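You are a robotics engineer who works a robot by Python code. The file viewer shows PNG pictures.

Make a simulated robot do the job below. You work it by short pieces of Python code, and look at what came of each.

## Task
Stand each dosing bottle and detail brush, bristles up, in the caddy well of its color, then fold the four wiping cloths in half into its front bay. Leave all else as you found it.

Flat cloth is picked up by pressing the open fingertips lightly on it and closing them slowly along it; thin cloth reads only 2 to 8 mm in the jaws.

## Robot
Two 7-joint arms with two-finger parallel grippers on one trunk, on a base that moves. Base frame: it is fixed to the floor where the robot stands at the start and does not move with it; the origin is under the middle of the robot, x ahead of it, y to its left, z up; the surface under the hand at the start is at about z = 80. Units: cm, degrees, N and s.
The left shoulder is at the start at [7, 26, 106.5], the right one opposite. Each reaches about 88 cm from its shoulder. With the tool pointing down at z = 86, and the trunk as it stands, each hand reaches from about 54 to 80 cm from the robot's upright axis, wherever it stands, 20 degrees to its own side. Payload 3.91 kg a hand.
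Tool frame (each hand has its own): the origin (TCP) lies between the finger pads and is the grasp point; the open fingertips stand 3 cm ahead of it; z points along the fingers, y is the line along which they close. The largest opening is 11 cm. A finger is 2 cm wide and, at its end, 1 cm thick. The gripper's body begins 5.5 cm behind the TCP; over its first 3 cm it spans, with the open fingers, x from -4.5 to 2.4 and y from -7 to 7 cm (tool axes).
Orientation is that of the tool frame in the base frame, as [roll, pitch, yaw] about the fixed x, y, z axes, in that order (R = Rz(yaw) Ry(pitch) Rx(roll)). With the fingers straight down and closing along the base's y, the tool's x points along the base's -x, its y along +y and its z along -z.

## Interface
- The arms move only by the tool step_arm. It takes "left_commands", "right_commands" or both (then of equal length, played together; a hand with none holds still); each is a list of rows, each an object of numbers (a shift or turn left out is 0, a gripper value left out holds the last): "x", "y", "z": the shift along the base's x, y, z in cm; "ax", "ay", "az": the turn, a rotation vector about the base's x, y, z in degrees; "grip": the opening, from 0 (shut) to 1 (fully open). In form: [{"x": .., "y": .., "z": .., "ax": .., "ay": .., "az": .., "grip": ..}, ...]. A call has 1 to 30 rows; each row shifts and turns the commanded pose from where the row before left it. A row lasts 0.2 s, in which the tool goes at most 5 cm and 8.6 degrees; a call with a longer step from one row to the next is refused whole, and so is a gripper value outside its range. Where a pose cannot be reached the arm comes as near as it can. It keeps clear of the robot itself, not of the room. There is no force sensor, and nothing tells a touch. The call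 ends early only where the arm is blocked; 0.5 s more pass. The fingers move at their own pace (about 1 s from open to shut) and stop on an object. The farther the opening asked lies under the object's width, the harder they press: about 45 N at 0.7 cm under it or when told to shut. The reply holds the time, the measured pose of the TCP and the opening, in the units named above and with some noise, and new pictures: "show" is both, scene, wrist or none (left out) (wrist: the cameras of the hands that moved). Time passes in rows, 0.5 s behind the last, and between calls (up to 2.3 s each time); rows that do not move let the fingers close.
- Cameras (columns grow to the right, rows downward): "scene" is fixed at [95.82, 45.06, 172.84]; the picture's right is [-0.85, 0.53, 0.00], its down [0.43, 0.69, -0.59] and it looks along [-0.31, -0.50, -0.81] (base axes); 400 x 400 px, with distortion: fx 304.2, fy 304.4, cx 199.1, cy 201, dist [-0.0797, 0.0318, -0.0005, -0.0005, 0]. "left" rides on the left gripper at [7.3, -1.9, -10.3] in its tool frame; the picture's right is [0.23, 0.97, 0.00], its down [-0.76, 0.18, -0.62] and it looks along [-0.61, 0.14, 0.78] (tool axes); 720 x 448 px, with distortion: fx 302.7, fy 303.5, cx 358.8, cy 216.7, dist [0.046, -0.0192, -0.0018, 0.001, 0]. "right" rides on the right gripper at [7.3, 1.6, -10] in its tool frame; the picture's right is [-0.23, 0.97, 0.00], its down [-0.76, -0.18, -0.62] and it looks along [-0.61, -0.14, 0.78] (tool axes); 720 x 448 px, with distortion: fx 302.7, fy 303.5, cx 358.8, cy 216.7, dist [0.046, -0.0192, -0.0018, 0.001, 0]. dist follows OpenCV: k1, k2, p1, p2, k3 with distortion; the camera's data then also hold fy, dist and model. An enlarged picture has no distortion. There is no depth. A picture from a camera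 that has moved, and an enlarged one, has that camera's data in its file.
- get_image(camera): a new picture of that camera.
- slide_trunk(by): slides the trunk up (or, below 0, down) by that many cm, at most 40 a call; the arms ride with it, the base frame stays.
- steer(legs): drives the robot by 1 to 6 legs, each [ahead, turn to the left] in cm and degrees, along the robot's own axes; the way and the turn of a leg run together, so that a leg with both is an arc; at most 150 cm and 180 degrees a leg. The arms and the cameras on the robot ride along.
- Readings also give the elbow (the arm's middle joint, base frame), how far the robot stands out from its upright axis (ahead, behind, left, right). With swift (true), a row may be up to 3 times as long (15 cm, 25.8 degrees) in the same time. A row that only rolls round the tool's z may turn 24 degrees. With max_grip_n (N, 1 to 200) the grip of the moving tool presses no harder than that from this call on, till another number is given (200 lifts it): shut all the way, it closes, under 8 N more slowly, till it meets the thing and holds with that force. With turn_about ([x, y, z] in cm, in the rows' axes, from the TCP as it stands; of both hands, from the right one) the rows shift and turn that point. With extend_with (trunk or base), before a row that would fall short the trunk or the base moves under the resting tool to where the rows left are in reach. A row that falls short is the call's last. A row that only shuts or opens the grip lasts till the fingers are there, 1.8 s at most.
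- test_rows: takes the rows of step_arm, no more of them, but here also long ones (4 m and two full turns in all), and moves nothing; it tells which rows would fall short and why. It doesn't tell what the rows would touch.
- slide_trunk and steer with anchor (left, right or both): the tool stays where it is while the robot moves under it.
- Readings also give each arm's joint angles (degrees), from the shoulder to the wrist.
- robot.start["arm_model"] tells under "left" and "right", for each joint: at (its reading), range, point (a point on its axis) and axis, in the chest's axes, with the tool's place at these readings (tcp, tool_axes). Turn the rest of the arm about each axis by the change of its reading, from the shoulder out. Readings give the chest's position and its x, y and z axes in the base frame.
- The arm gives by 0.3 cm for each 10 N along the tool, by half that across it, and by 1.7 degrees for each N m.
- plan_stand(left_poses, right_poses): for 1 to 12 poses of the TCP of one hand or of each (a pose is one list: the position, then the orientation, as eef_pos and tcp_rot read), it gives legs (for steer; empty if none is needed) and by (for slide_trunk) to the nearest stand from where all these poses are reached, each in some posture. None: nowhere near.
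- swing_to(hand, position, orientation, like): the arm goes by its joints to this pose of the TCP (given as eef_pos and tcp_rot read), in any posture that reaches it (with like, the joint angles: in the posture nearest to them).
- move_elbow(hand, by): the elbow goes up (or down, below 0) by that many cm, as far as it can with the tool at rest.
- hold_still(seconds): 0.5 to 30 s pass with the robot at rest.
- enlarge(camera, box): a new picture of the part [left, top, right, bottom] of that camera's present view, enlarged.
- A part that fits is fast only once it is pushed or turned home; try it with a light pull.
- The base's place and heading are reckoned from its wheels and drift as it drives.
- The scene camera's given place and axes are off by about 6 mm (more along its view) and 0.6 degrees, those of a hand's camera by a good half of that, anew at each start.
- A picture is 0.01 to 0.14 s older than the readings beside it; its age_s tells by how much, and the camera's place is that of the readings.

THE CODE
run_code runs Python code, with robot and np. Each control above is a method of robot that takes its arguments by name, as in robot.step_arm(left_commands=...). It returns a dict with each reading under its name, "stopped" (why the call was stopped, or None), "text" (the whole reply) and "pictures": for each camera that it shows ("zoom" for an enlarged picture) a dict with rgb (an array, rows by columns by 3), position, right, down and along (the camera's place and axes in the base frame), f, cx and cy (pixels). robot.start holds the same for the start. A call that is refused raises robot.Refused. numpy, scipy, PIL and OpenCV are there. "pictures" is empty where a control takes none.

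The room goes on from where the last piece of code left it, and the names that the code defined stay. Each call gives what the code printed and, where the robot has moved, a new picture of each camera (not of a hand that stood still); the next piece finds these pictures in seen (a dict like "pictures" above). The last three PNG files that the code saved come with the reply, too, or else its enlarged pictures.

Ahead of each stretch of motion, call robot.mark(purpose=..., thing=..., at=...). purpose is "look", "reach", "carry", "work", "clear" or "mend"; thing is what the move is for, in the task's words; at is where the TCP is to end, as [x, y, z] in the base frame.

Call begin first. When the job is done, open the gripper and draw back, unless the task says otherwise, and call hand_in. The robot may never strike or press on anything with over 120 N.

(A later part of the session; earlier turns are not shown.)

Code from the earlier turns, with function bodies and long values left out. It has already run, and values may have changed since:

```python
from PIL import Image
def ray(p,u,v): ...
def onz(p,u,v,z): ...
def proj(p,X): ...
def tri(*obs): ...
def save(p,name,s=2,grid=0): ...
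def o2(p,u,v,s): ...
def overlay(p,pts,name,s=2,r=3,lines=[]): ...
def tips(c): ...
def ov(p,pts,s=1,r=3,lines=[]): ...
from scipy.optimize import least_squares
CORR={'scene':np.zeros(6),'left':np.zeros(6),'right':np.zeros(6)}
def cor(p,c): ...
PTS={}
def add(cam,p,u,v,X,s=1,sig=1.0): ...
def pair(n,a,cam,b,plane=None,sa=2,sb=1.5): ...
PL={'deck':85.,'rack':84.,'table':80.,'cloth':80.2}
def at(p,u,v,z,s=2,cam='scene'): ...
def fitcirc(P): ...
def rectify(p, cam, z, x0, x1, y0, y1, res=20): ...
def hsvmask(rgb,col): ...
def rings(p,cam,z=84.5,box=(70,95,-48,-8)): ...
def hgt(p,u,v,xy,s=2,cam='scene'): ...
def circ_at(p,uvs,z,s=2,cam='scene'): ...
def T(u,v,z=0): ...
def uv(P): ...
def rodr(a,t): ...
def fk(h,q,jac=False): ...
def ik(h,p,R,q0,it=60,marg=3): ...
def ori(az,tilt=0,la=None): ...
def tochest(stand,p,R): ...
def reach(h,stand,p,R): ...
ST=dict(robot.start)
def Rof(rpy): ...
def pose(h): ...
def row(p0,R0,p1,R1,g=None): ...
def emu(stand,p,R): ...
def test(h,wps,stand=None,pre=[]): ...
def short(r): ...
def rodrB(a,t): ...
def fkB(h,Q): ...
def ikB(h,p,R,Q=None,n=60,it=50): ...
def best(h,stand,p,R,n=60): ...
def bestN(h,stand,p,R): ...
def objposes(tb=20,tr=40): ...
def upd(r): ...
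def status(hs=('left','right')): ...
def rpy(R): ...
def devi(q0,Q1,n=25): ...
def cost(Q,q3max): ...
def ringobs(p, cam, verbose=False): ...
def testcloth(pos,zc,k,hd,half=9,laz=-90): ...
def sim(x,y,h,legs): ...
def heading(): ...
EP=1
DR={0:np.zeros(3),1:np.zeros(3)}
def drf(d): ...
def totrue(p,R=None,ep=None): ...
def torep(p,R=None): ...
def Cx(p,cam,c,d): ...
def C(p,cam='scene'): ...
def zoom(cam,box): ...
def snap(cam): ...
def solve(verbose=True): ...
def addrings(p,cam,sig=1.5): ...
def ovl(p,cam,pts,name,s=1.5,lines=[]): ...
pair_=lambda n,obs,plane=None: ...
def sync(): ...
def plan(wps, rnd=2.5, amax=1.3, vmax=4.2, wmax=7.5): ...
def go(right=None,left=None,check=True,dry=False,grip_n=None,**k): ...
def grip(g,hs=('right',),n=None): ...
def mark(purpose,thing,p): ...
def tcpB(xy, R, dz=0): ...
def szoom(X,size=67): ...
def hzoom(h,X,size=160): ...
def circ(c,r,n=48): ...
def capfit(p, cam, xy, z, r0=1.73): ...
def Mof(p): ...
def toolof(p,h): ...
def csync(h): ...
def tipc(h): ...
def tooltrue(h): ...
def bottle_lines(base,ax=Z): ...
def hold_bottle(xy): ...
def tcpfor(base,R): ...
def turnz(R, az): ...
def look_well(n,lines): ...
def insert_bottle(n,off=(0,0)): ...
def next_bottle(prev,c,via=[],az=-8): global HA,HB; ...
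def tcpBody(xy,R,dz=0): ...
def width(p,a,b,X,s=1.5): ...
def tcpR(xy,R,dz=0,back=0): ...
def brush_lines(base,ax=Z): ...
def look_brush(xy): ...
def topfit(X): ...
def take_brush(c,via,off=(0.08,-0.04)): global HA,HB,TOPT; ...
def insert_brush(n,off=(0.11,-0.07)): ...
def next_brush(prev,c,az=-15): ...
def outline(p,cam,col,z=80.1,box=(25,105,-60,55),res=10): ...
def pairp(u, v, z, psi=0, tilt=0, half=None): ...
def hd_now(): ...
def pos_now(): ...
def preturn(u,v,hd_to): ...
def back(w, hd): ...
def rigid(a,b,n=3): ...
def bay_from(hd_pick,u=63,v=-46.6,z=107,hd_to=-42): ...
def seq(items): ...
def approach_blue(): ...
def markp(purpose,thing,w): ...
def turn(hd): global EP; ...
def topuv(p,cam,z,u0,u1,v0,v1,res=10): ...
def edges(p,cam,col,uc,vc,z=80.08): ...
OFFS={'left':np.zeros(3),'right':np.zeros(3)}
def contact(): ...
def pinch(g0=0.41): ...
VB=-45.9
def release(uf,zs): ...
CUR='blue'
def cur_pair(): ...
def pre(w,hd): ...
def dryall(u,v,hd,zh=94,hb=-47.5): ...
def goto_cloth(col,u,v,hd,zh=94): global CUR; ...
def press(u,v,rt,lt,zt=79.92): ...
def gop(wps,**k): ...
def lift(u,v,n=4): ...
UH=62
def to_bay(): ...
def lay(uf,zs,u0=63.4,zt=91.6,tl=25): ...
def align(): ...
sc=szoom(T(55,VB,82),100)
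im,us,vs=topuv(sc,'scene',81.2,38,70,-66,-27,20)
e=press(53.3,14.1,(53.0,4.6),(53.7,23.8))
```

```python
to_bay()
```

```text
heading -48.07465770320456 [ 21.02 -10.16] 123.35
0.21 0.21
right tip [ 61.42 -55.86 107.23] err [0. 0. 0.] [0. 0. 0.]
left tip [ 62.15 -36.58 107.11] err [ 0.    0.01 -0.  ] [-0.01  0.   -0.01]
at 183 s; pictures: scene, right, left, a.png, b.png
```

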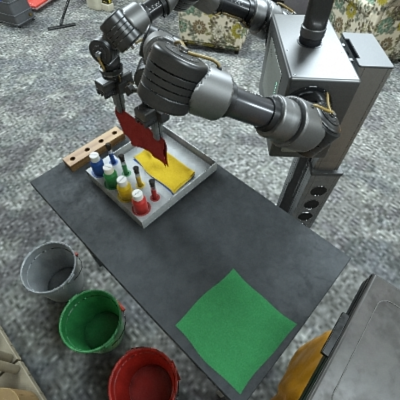

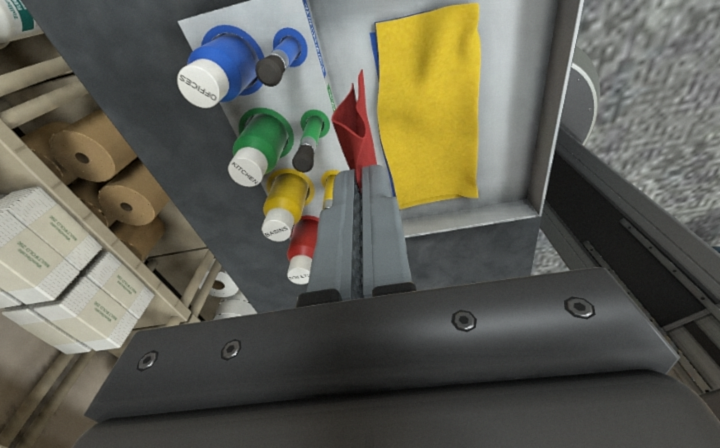

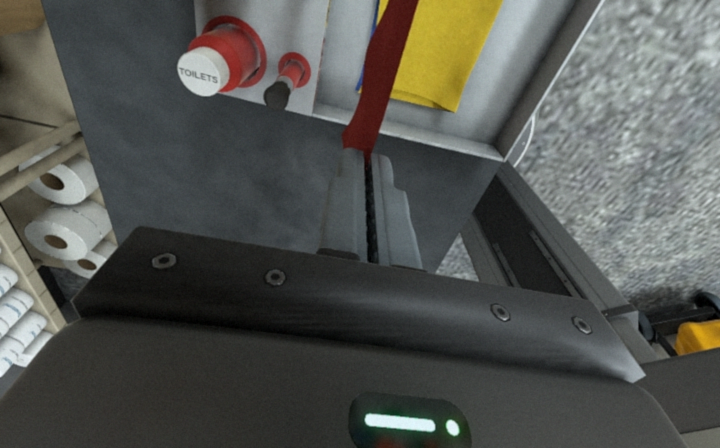

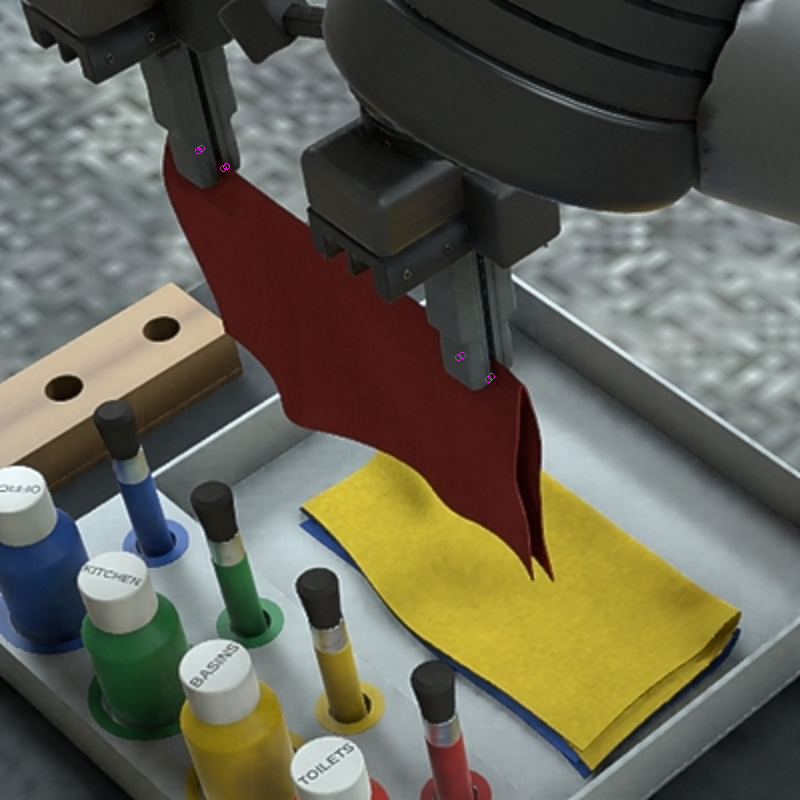

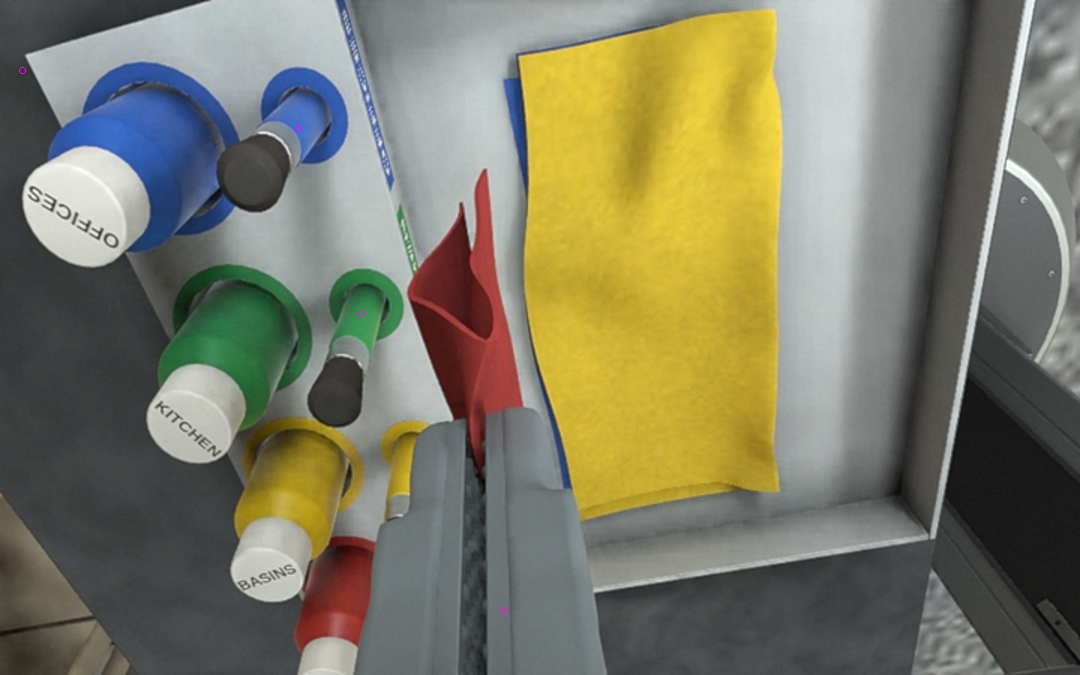

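```python
VB=-46.2;align();w=lay(50.6,81.5,u0=62.8,zt=92.0);markp('work',CUR+' wiping cloth',w[-1])
gop(w,vmax=3.2,amax=0.9,rnd=1.5);contact()
save(szoom(T(55,VB,84),100),'a.png')
```

```text
right 17 rows -> [ 49.58 -55.61  85.99] err [ 0.19  0.24 -0.14] [-0.    0.   -0.18] w 0.21 q [  91.   22. -120.  105.  -38.  -20.   28.]
left 17 rows -> [ 49.47 -36.76  85.57] err [-0.17 -0.21 -0.  ] [ 0.29  0.07 -0.08] w 0.21 q [  94.  -20. -125.  107.  -79.   -9.   -4.]
right tip [ 50.7  -55.71  83.37] err [ 0.09  0.09 -0.05] [ 0.   -0.11 -0.24]
left tip [ 50.81 -36.66  82.94] err [-0.15 -0.07  0.09] [ 0.21 -0.03 -0.12]
at 187 s; pictures: scene, right, left, a.png
```

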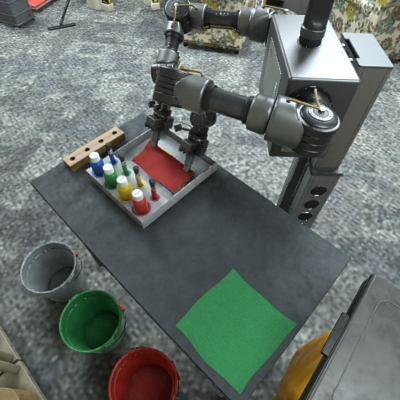

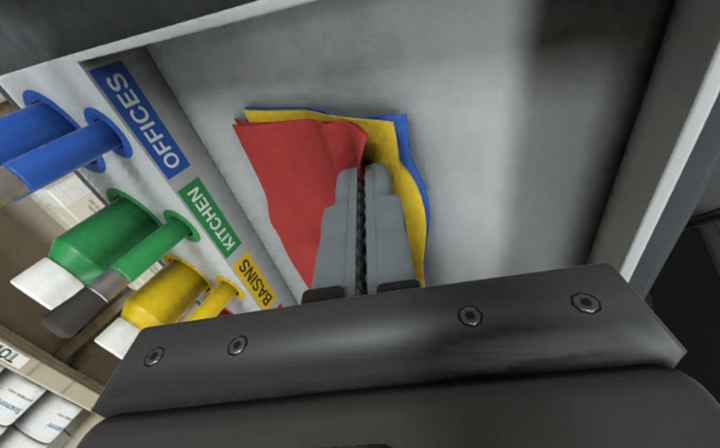

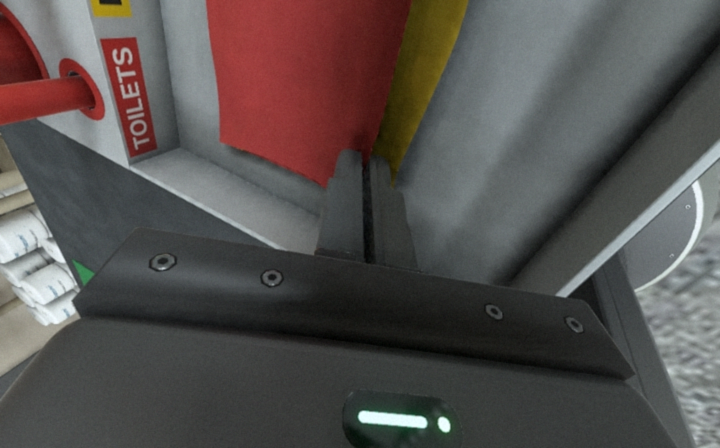

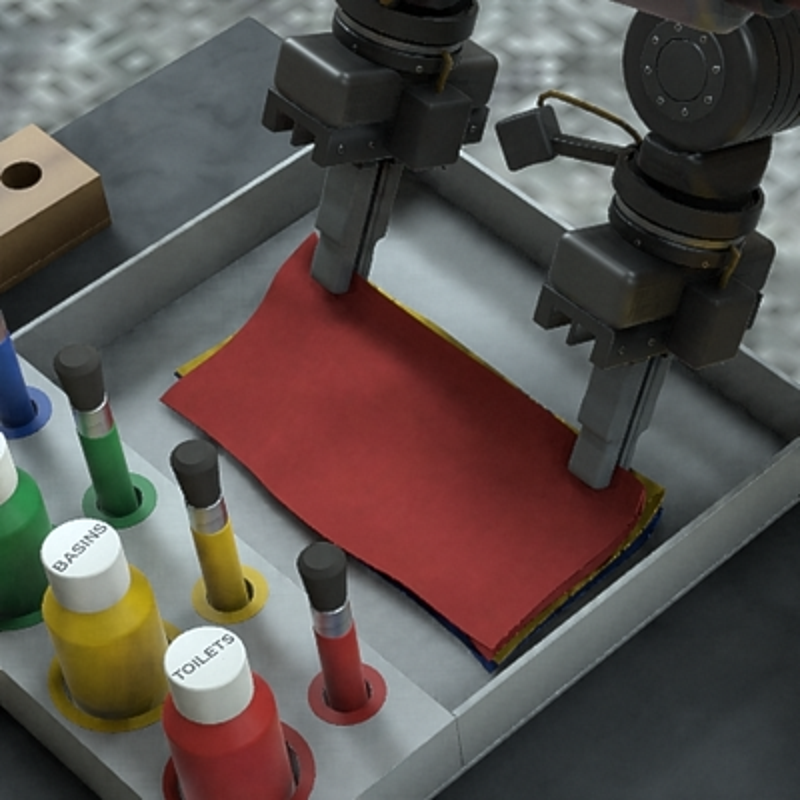

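```python
release(50.6,81.5)
sc=szoom(T(55,VB,82),100);save(sc,'a.png')
csync('left');csync('right');OFFS['right']=T(0,0);OFFS['left']=T(0,0)
def dryall2(u,v,hd,hov,hb=-47.5):
    up=(u,v,94,0,0);tg=bay_from(hd,UH,VB,107,hb)
    w=rigid(cur_pair(),pre(hov,hd),3)+[pre((u,v,92,0,0),hd),pre((u,v,79.9,0,0),hd),pre(up,hd)]+[pre(x,hd) for x in rigid(up,tg,5)]+[pre(x[:5],hb) for x in lay(50.5,82)]
    print(hd,np.round(pre(hov,hd),1),end=' ');gop(w,dry=True)
for hd in(12,15,18): dryall2(81.4,14.1,hd,(79,13,99.5,0,0))
```

```text
right width 2.11 err [ 0.17  0.13 -0.17]
left width 2.11 err [-0.25 -0.17 -0.01]
right 7 rows -> [ 49.32 -55.66  97.88] err [ 0.18  0.19 -0.04] [-0.29 -0.07 -0.38] w 4.51 q [ 108.    9. -118.   96.  -64.   15.   38.]
left 7 rows -> [ 49.23 -36.66  97.37] err [-0.2  -0.11  0.02] [ 0.27  0.17 -0.38] w 4.51 q [ 107.    2. -110.  120.  -65.    6.  -16.]
12 [ 70.  -48.9  99.5 -60.1   0. ] 35 rows; test: every row is in reach
15 [ 67.9 -51.4  99.5 -63.1   0. ] 36 rows; test: every row is in reach
18 [ 65.7 -53.8  99.5 -66.1   0. ] 37 rows; test: every row is in reach
at 190 s; pictures: scene, right, left, a.png
```

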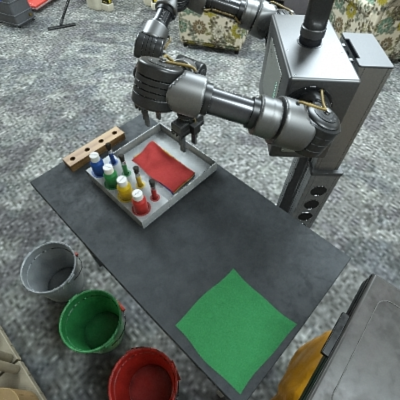

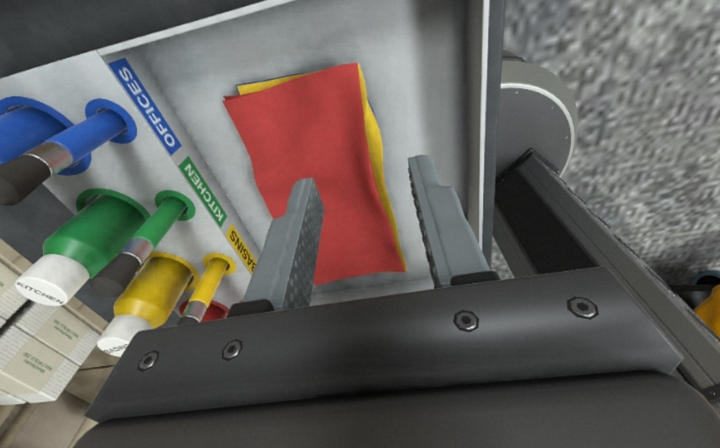

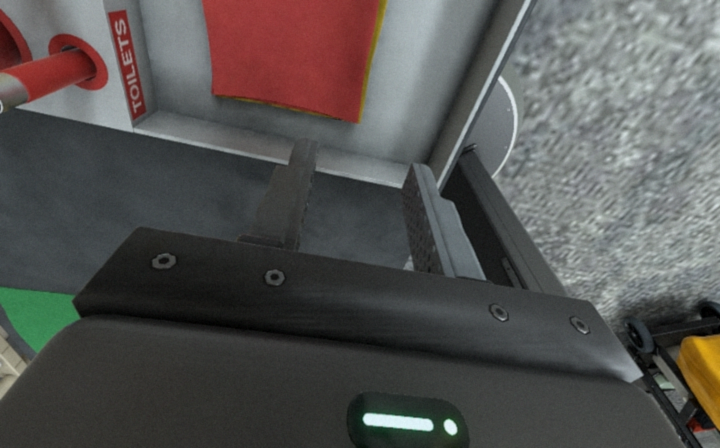

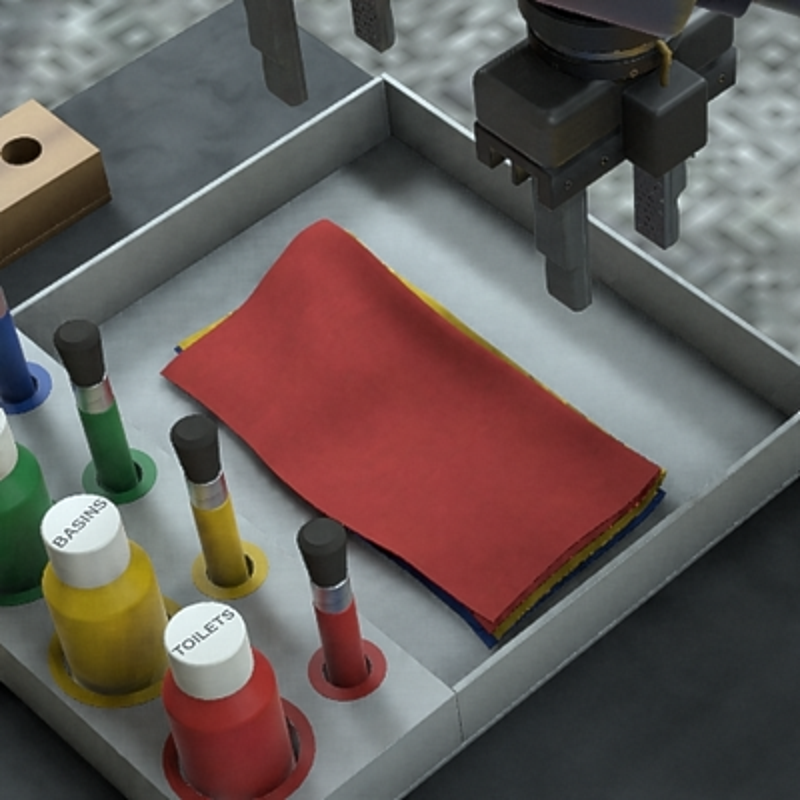

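```python
CUR='green';markp('reach','green wiping cloth',(81.4,14.1,80,0,0))
w=[(x[0],x[1],99.5,x[3],x[4]) for x in rigid(cur_pair(),pre((79,13,99.5,0,0),15),3)]
if gop(w) is not None:
    turn(15);contact()
    ims=[edges(snap(h),h,CUR,81.3,14.1) for h in('left','right')]
    Image.fromarray(np.hstack(ims)).resize((1280,640)).save('a.png');status()
```

```text
right 12 rows -> [ 59.63 -55.63 102.41] err [ 0.19  0.09 -0.09] [0.16 0.27 0.08] w 4.51 q [ 107.   -6. -117.   63.  -72.   28.   85.]
left 12 rows -> [ 76.17 -47.28 102.44] err [-0.13 -0.25 -0.06] [-0.06  0.22  0.08] w 4.51 q [ 110.    6. -130.   65.  -64.   34. -135.]
heading 14.968306558763919 [ 21.02 -10.07] 123.36
right tip [78.82  3.64 99.48] err [0. 0. 0.] [0. 0. 0.]
left tip [79.3  22.49 99.33] err [0. 0. 0.] [0. 0. 0.]
   left v 18.1 u 69.3 85.4 len 16.1 mid 77.35
   left v 21.1 u 69.4 94.0 len 24.6 mid 81.7
   left v 23.1 u 69.4 93.8 len 24.4 mid 81.6
   left v 25.1 u 69.1 93.8 len 24.7 mid 81.45
   left u 71.3 v 14.8 27.7
   left u 81.3 v 17.1 27.5
   left u 91.3 v 19.6 27.2
   right v 3.1 u 68.1 93.2 len 25.1 mid 80.65
   right v 5.1 u 68.3 93.2 len 24.9 mid 80.75
   right v 7.1 u 68.6 93.2 len 24.6 mid 80.9
   right v 10.1 u 68.8 93.6 len 24.8 mid 81.2
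   right v 14.1 u 68.7 94.1 len 25.4 mid 81.4
   right v 18.1 u 68.9 87.3 len 18.4 mid 78.1
   right v 21.1 u 69.0 88.6 len 19.6 mid 78.8
   right v 23.1 u 68.9 89.5 len 20.6 mid 79.2
   right v 25.1 u 75.2 90.3 len 15.1 mid 82.75
   right u 71.3 v 2.7 17.9
   right u 81.3 v 1.7 27.1
   right u 91.3 v 2.2 15.4
left [ 78.72  22.85 102.48] [180.0, -0.2, -75.9] w 4.51 [110.6, 6.4, -129.7, 65.4, -63.5, 33.8, -135.1] elb [ 55.04  28.42 134.8 ]
right [ 78.74   4.35 102.34] [179.8, -0.1, -75.9] w 4.51 [107.3, -6.5, -116.7, 63.0, -71.9, 28.4, 84.8] elb [ 67.22 -16.87 133.1 ]
t 195.9 base [22.41, -4.12, 29.5] chest [22.44, -4.51, 123.36]
at 196 s; pictures: scene, right, left, a.png
```

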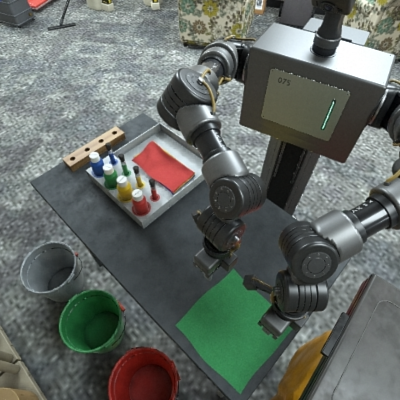

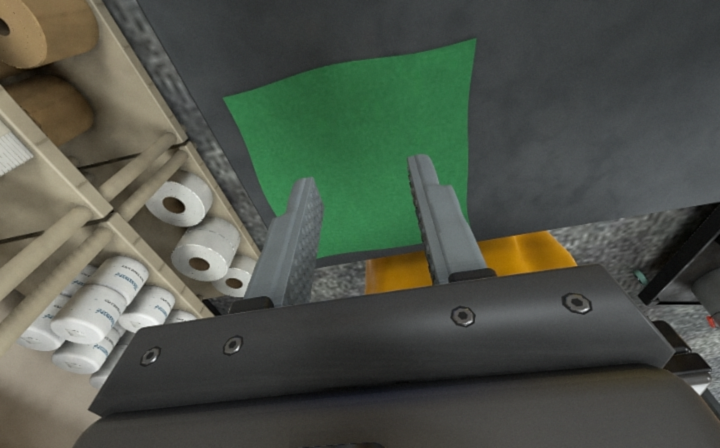

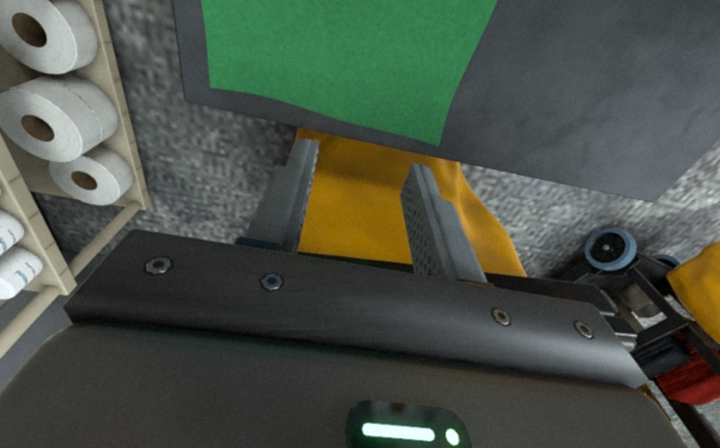

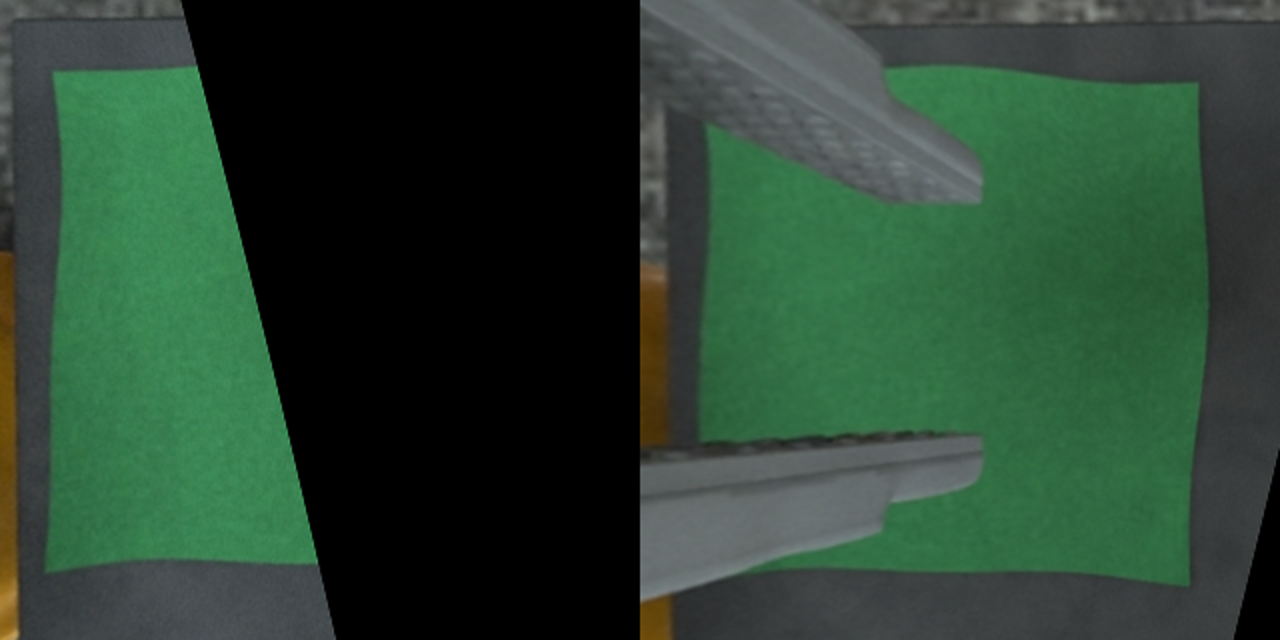

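```python
e=press(81.2,14.4,(80.9,4.9),(81.6,24.0))
if e and all(0.08<x<0.55 for x in e.values()):
    pinch()
    for h in('left','right'): edges(snap(h),h,CUR,81.2,14.4)
    save(snap('right'),'b.png',1.2);save(snap('left'),'c.png',1.2)
    if min(ST['right_width'],ST['left_width'])>0.15: lift(81.2,14.4,6)
```

```text
{'left': array([ 0.36,  0.19, -0.15]), 'right': array([-0.29, -0.07,  0.14])}
right 10 rows -> [81.21  4.98 83.16] err [0.28 0.15 0.1 ] [-0.12  0.07  0.12] w 4.51 q [  84.  -17. -132.   35.  -60.   28.   76.]
left 10 rows -> [81.46 23.76 83.15] err [-0.07 -0.27  0.38] [ 0.22 -0.05  0.12] w 4.51 q [  86.   -1. -137.   38.  -53.   32. -143.]
right tip [80.96  4.85 80.33] err [ 0.06 -0.05  0.28] [-0.07 -0.    0.09]
left tip [81.6  23.97 79.96] err [-0.01 -0.03  0.2 ] [ 0.1  -0.14  0.12]
widths 0.21 0.21 t 202.5
right tip [80.81  4.9  80.32] err [-0.08  0.    0.26] [-0.16  0.11 -0.06]
left tip [81.53 23.89 79.96] err [-0.09 -0.11  0.19] [ 0.25 -0.31  0.  ]
   left v 18.4 u 70.9 87.4 len 16.5 mid 79.15
   left v 21.4 u 71.1 92.3 len 21.2 mid 81.7
   left v 23.4 u 71.0 92.2 len 21.2 mid 81.6
   left v 25.4 u 70.8 92.2 len 21.4 mid 81.5
   left u 71.2 v 14.6 27.7
   left u 91.2 v 19.4 27.3
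   right v 3.4 u 70.0 91.5 len 21.5 mid 80.75
   right v 5.4 u 70.3 91.5 len 21.2 mid 80.9
   right v 7.4 u 70.5 91.6 len 21.1 mid 81.05
   right v 10.4 u 70.6 92.1 len 21.5 mid 81.35
   right u 71.2 v 2.6 13.6
   right u 81.2 v 1.9 3.5
   right u 91.2 v 2.1 13.6
right 19 rows -> [ 80.28   5.07 110.03] err [ 0.1   0.15 -0.11] [0.21 0.46 0.27] w 0.21 q [ 119.  -13. -132.   59.  -60.   49.   26.]
left 19 rows -> [ 63.45  14.05 110.11] err [-0.01 -0.36  0.26] [ 0.07 -0.12 -0.03] w 0.21 q [ 121.   18. -108.  111.  -71.   24.  -40.]
0.21 0.21
at 208 s; pictures: scene, right, left, b.png, c.png, a.png
```

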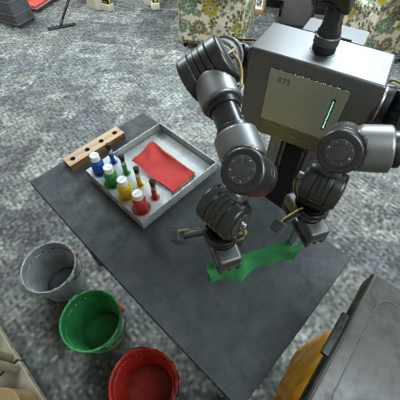

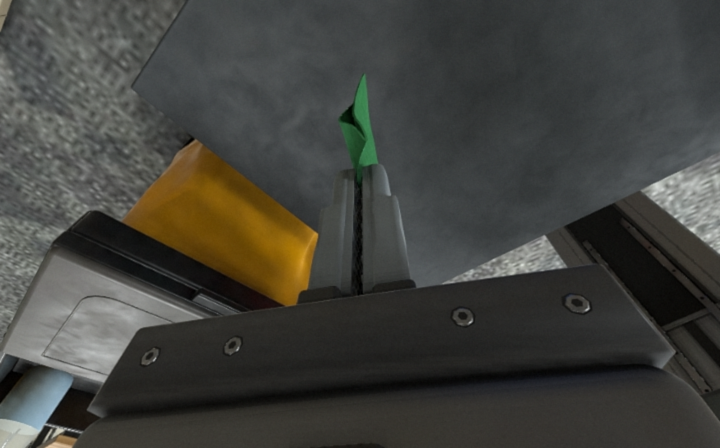

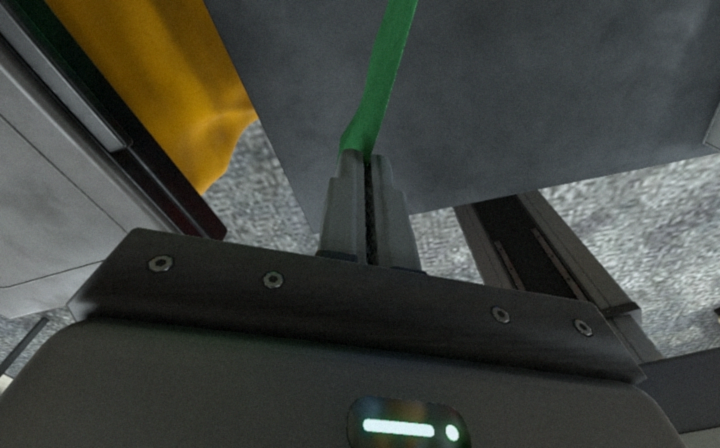

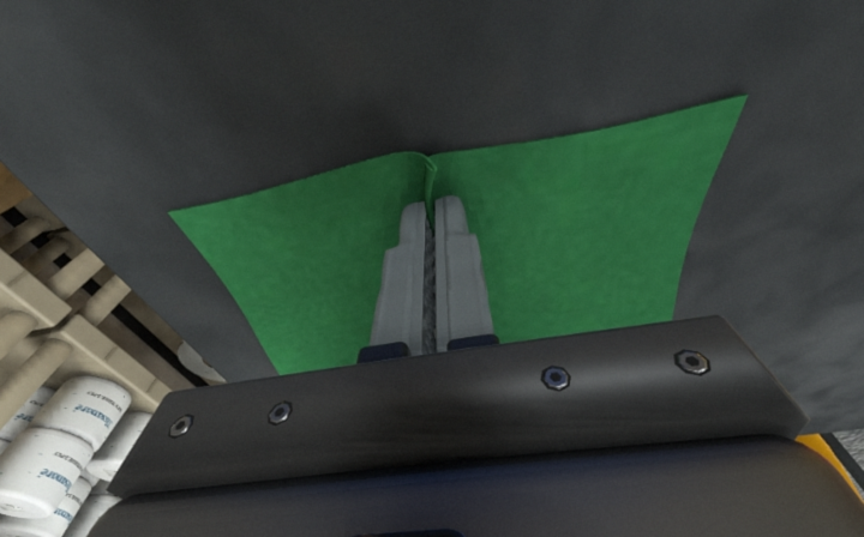

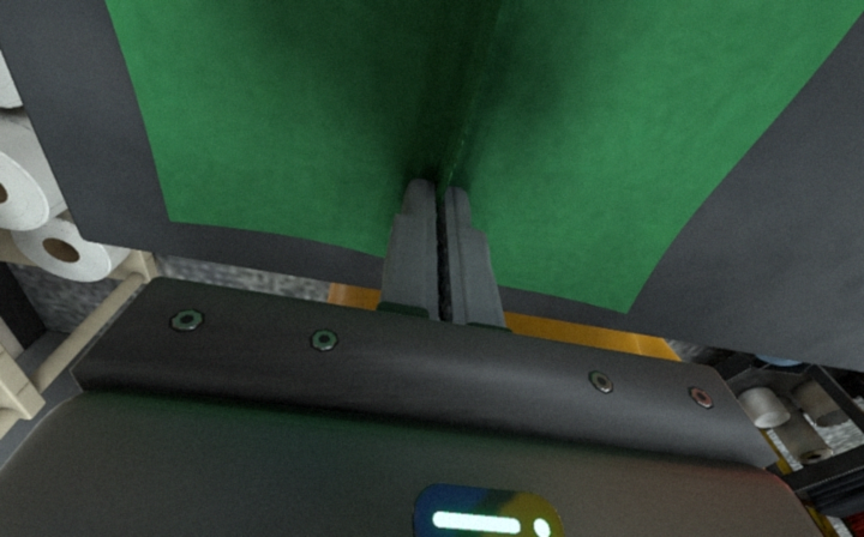

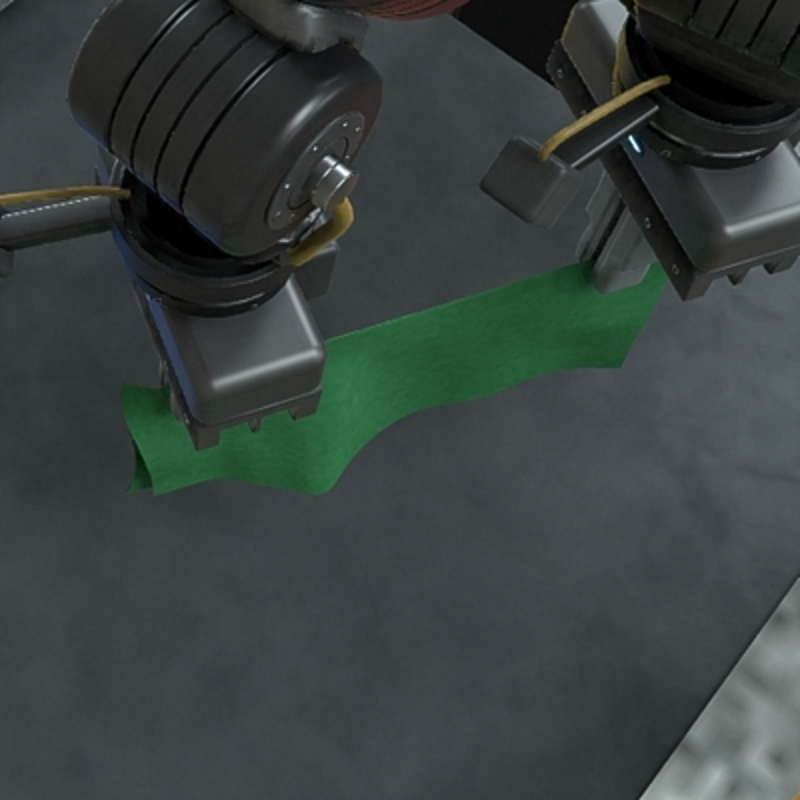

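```python
to_bay()
```

```text
heading -49.77388904914799 [ 21.1  -10.08] 123.39
0.21 0.21
right tip [ 59.92 -57.17 107.07] err [0. 0. 0.] [0. 0. 0.]
left tip [ 61.28 -37.96 107.1 ] err [-0.  0.  0.] [ 0.   -0.    0.01]
at 213 s; pictures: scene, right, left, a.png, b.png
```

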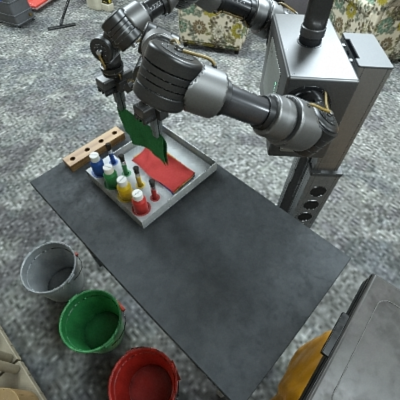

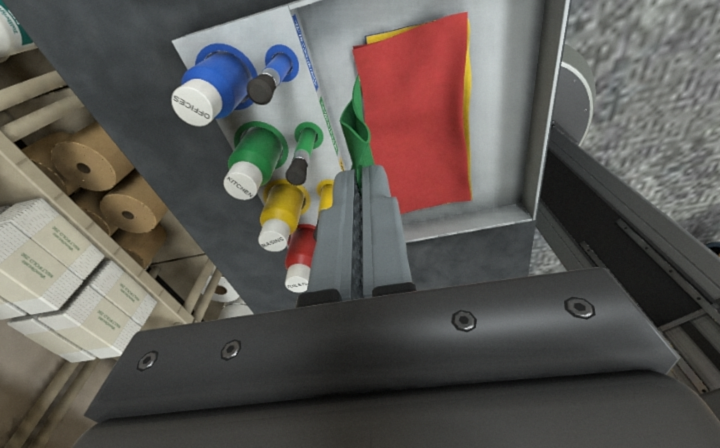

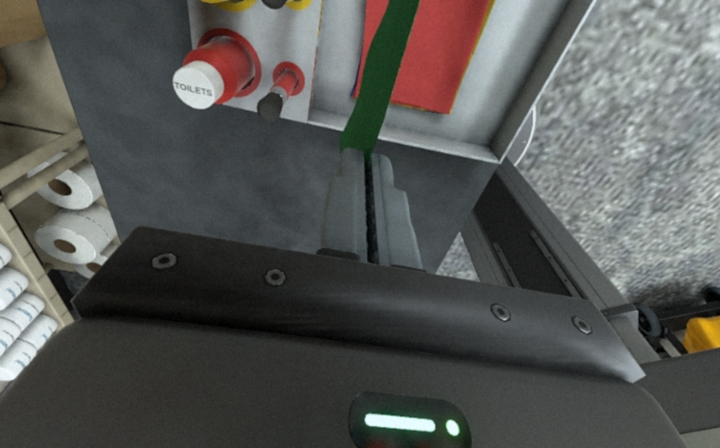

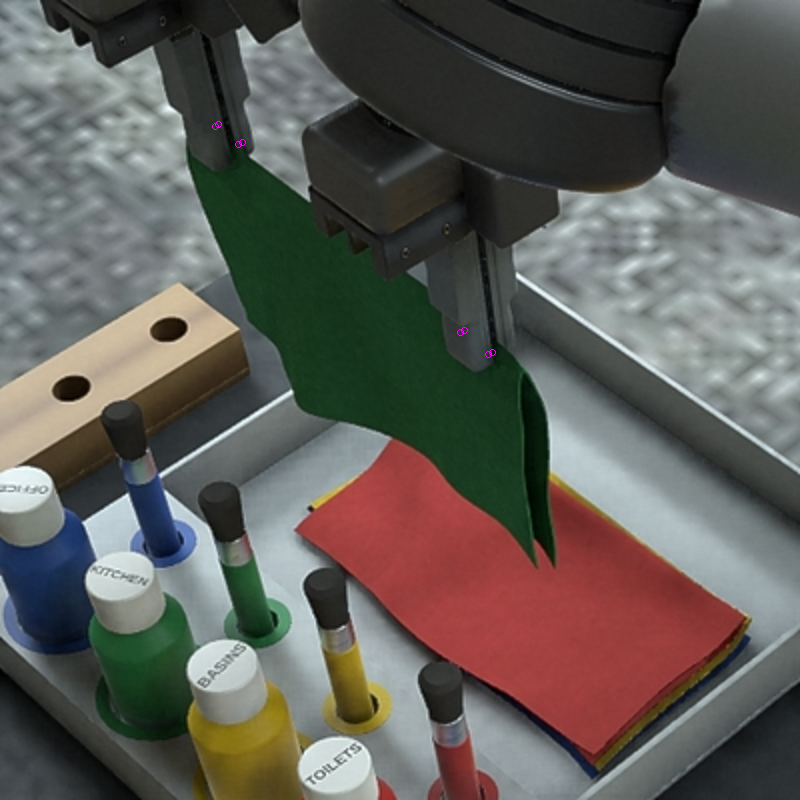

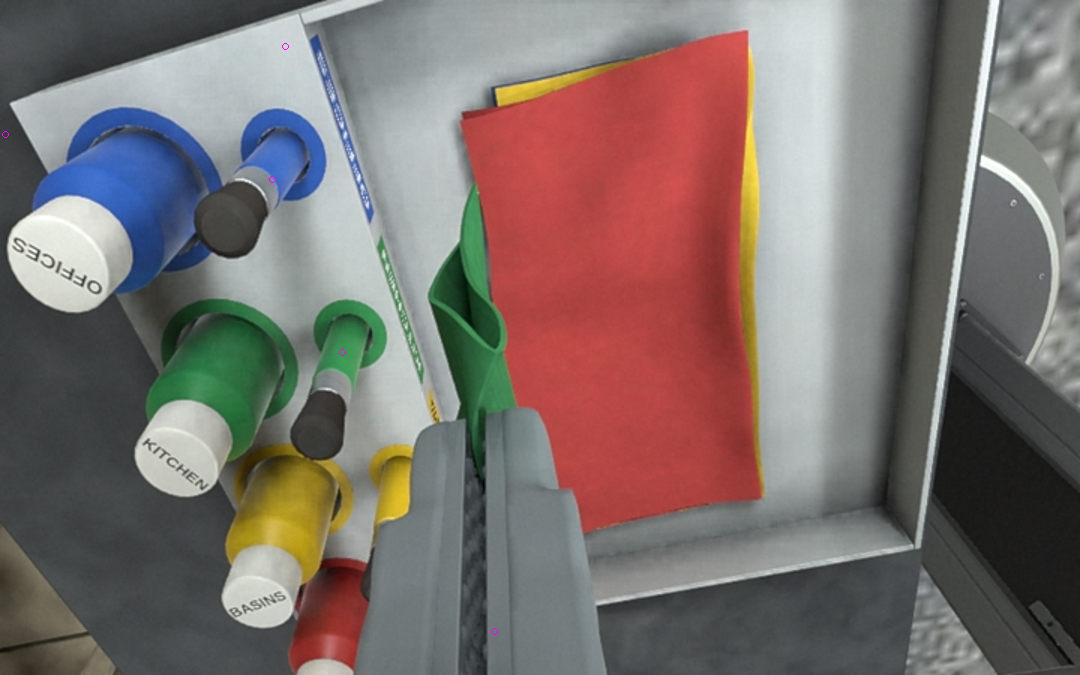

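```python
zb=zoom('right',[170,0,600,270])
obs=[('dc',300,15),('dc2',10,103)]
for n,u,v in obs: print(n,uv(at(zb,u,v,PL['deck'],1.5,'right')-PTS[n]))
cn=T(40.72,-29.96,84.35);print('near left corner',uv(at(zb,920,547,84.35,1.5,'right')-cn))
d0=DR[EP].copy()
def fr(d):
    q=Cx(zb,'right',CORR['right'],d);r=[]
    for X,u,v in[(PTS['dc'],300,15),(PTS['dc2'],10,103),(cn,920,547)]: r+=list(onz(q,(u+.5)/1.5-.5,(v+.5)/1.5-.5,X[2])[:2]-X[:2])
    return np.r_[r,0.1*(d-d0)]
s=least_squares(fr,d0);print(d0,s.x,s.fun);DR[EP]=s.x
align();VB=-45.9;w=lay(50.5,82.1,u0=62.6,zt=92.5);markp('work',CUR+' wiping cloth',w[-1])
gop(w,vmax=3.2,amax=0.9,rnd=1.5);contact()
save(szoom(T(55,VB,84),100),'a.png')
```

```text
dc [-0.94 -0.8   0.01]
dc2 [-0.89 -0.95 -0.  ]
near left corner [-0.57 -0.44  0.  ]
[ 0.37 -0.27 -0.22] [0.6  0.05 0.46] [-0.   -0.02  0.04 -0.02 -0.05  0.03  0.02  0.03  0.07]
right 16 rows -> [ 49.48 -55.38  86.38] err [ 0.23  0.13 -0.07] [ 0.1   0.02 -0.1 ] w 0.21 q [  93.   20. -124.  105.  -36.  -19.   29.]
left 16 rows -> [ 49.39 -36.58  86.11] err [-0.13 -0.27 -0.06] [0.46 0.21 0.  ] w 0.21 q [  96.  -21. -127.  108.  -76.   -7.   -2.]
right tip [ 50.58 -55.48  83.76] err [ 0.08 -0.03  0.03] [ 0.18 -0.06 -0.15]
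left tip [ 50.72 -36.46  83.48] err [-0.13 -0.13  0.04] [ 0.46  0.11 -0.04]
at 217 s; pictures: scene, right, left, a.png
```

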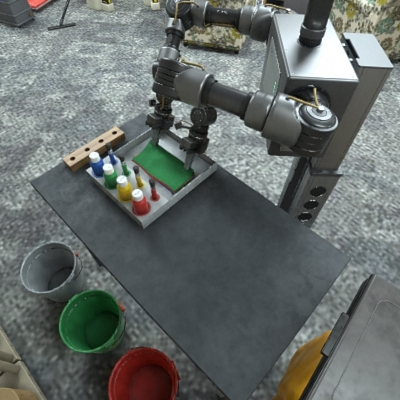

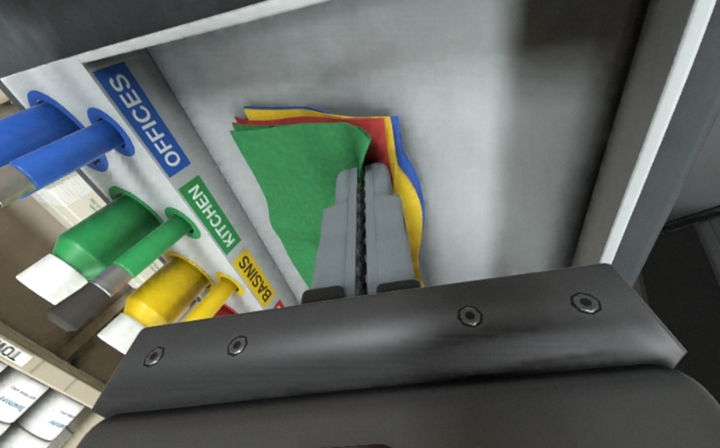

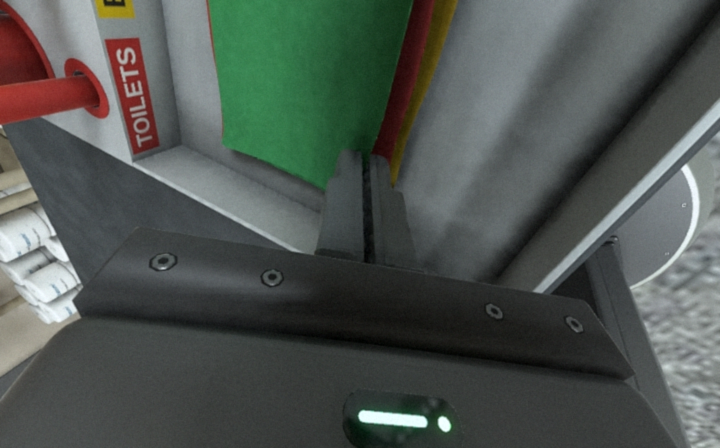

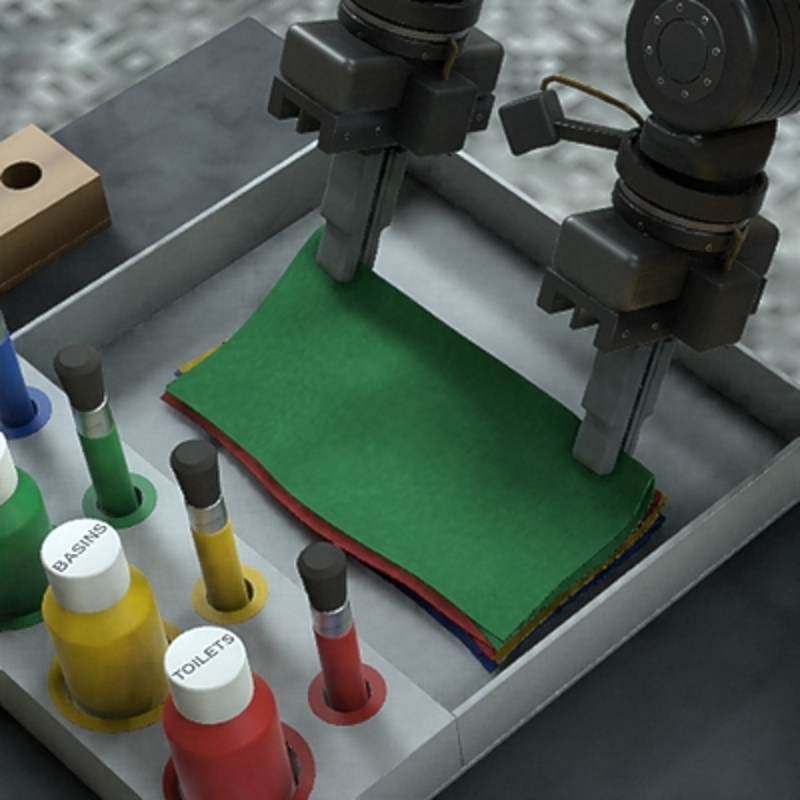

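```python
uf,zs=50.5,82.1
markp('clear','green wiping cloth',(47,VB,105,0,0))
grip(0.19,('right','left'))
gop([(uf-2.3,VB,zs+3.6,0,21,None,2),(uf-2.3,VB,zs+7,0,12,0.41),(uf-2.3,VB,zs+12,0,3),(47,VB,105,0,0,1.0)],rnd=1.5)
sc=szoom(T(60,VB,84),130);save(sc,'a.png')
save(zoom('right',[60,0,600,280]),'b.png',1.5);save(szoom(T(55,-36,82),67),'c.png');status()
```

```text
right width 2.11 err [ 0.23  0.08 -0.08]
left width 2.11 err [-0.17 -0.28 -0.03]
right 9 rows -> [ 47.24 -55.48 108.07] err [ 0.24  0.02 -0.07] [ 0.  -0.  -0.4] w 10.98 q [ 121.   12. -116.  100.  -65.   26.   39.]
left 9 rows -> [ 47.09 -36.56 107.84] err [-0.21 -0.27 -0.01] [ 0.29  0.07 -0.3 ] w 10.98 q [118.   3. -99. 122. -69.  20. -11.]
left [ 46.28 -36.67 107.84] [180.0, 0.3, -77.0] w 10.98 [118.2, 3.1, -98.6, 121.6, -68.9, 20.5, -11.1] elb [ 66.06 -24.52 140.9 ]
right [ 46.28 -55.59 108.07] [-180.0, 0.0, -77.1] w 10.98 [120.7, 11.5, -116.3, 100.3, -65.4, 26.1, 38.9] elb [ 23.24 -60.26 141.4 ]
t 220.0 base [22.39, -4.85, -35.8] chest [22.42, -4.64, 123.36]
at 220 s; pictures: scene, right, left, a.png, b.png, c.png
```

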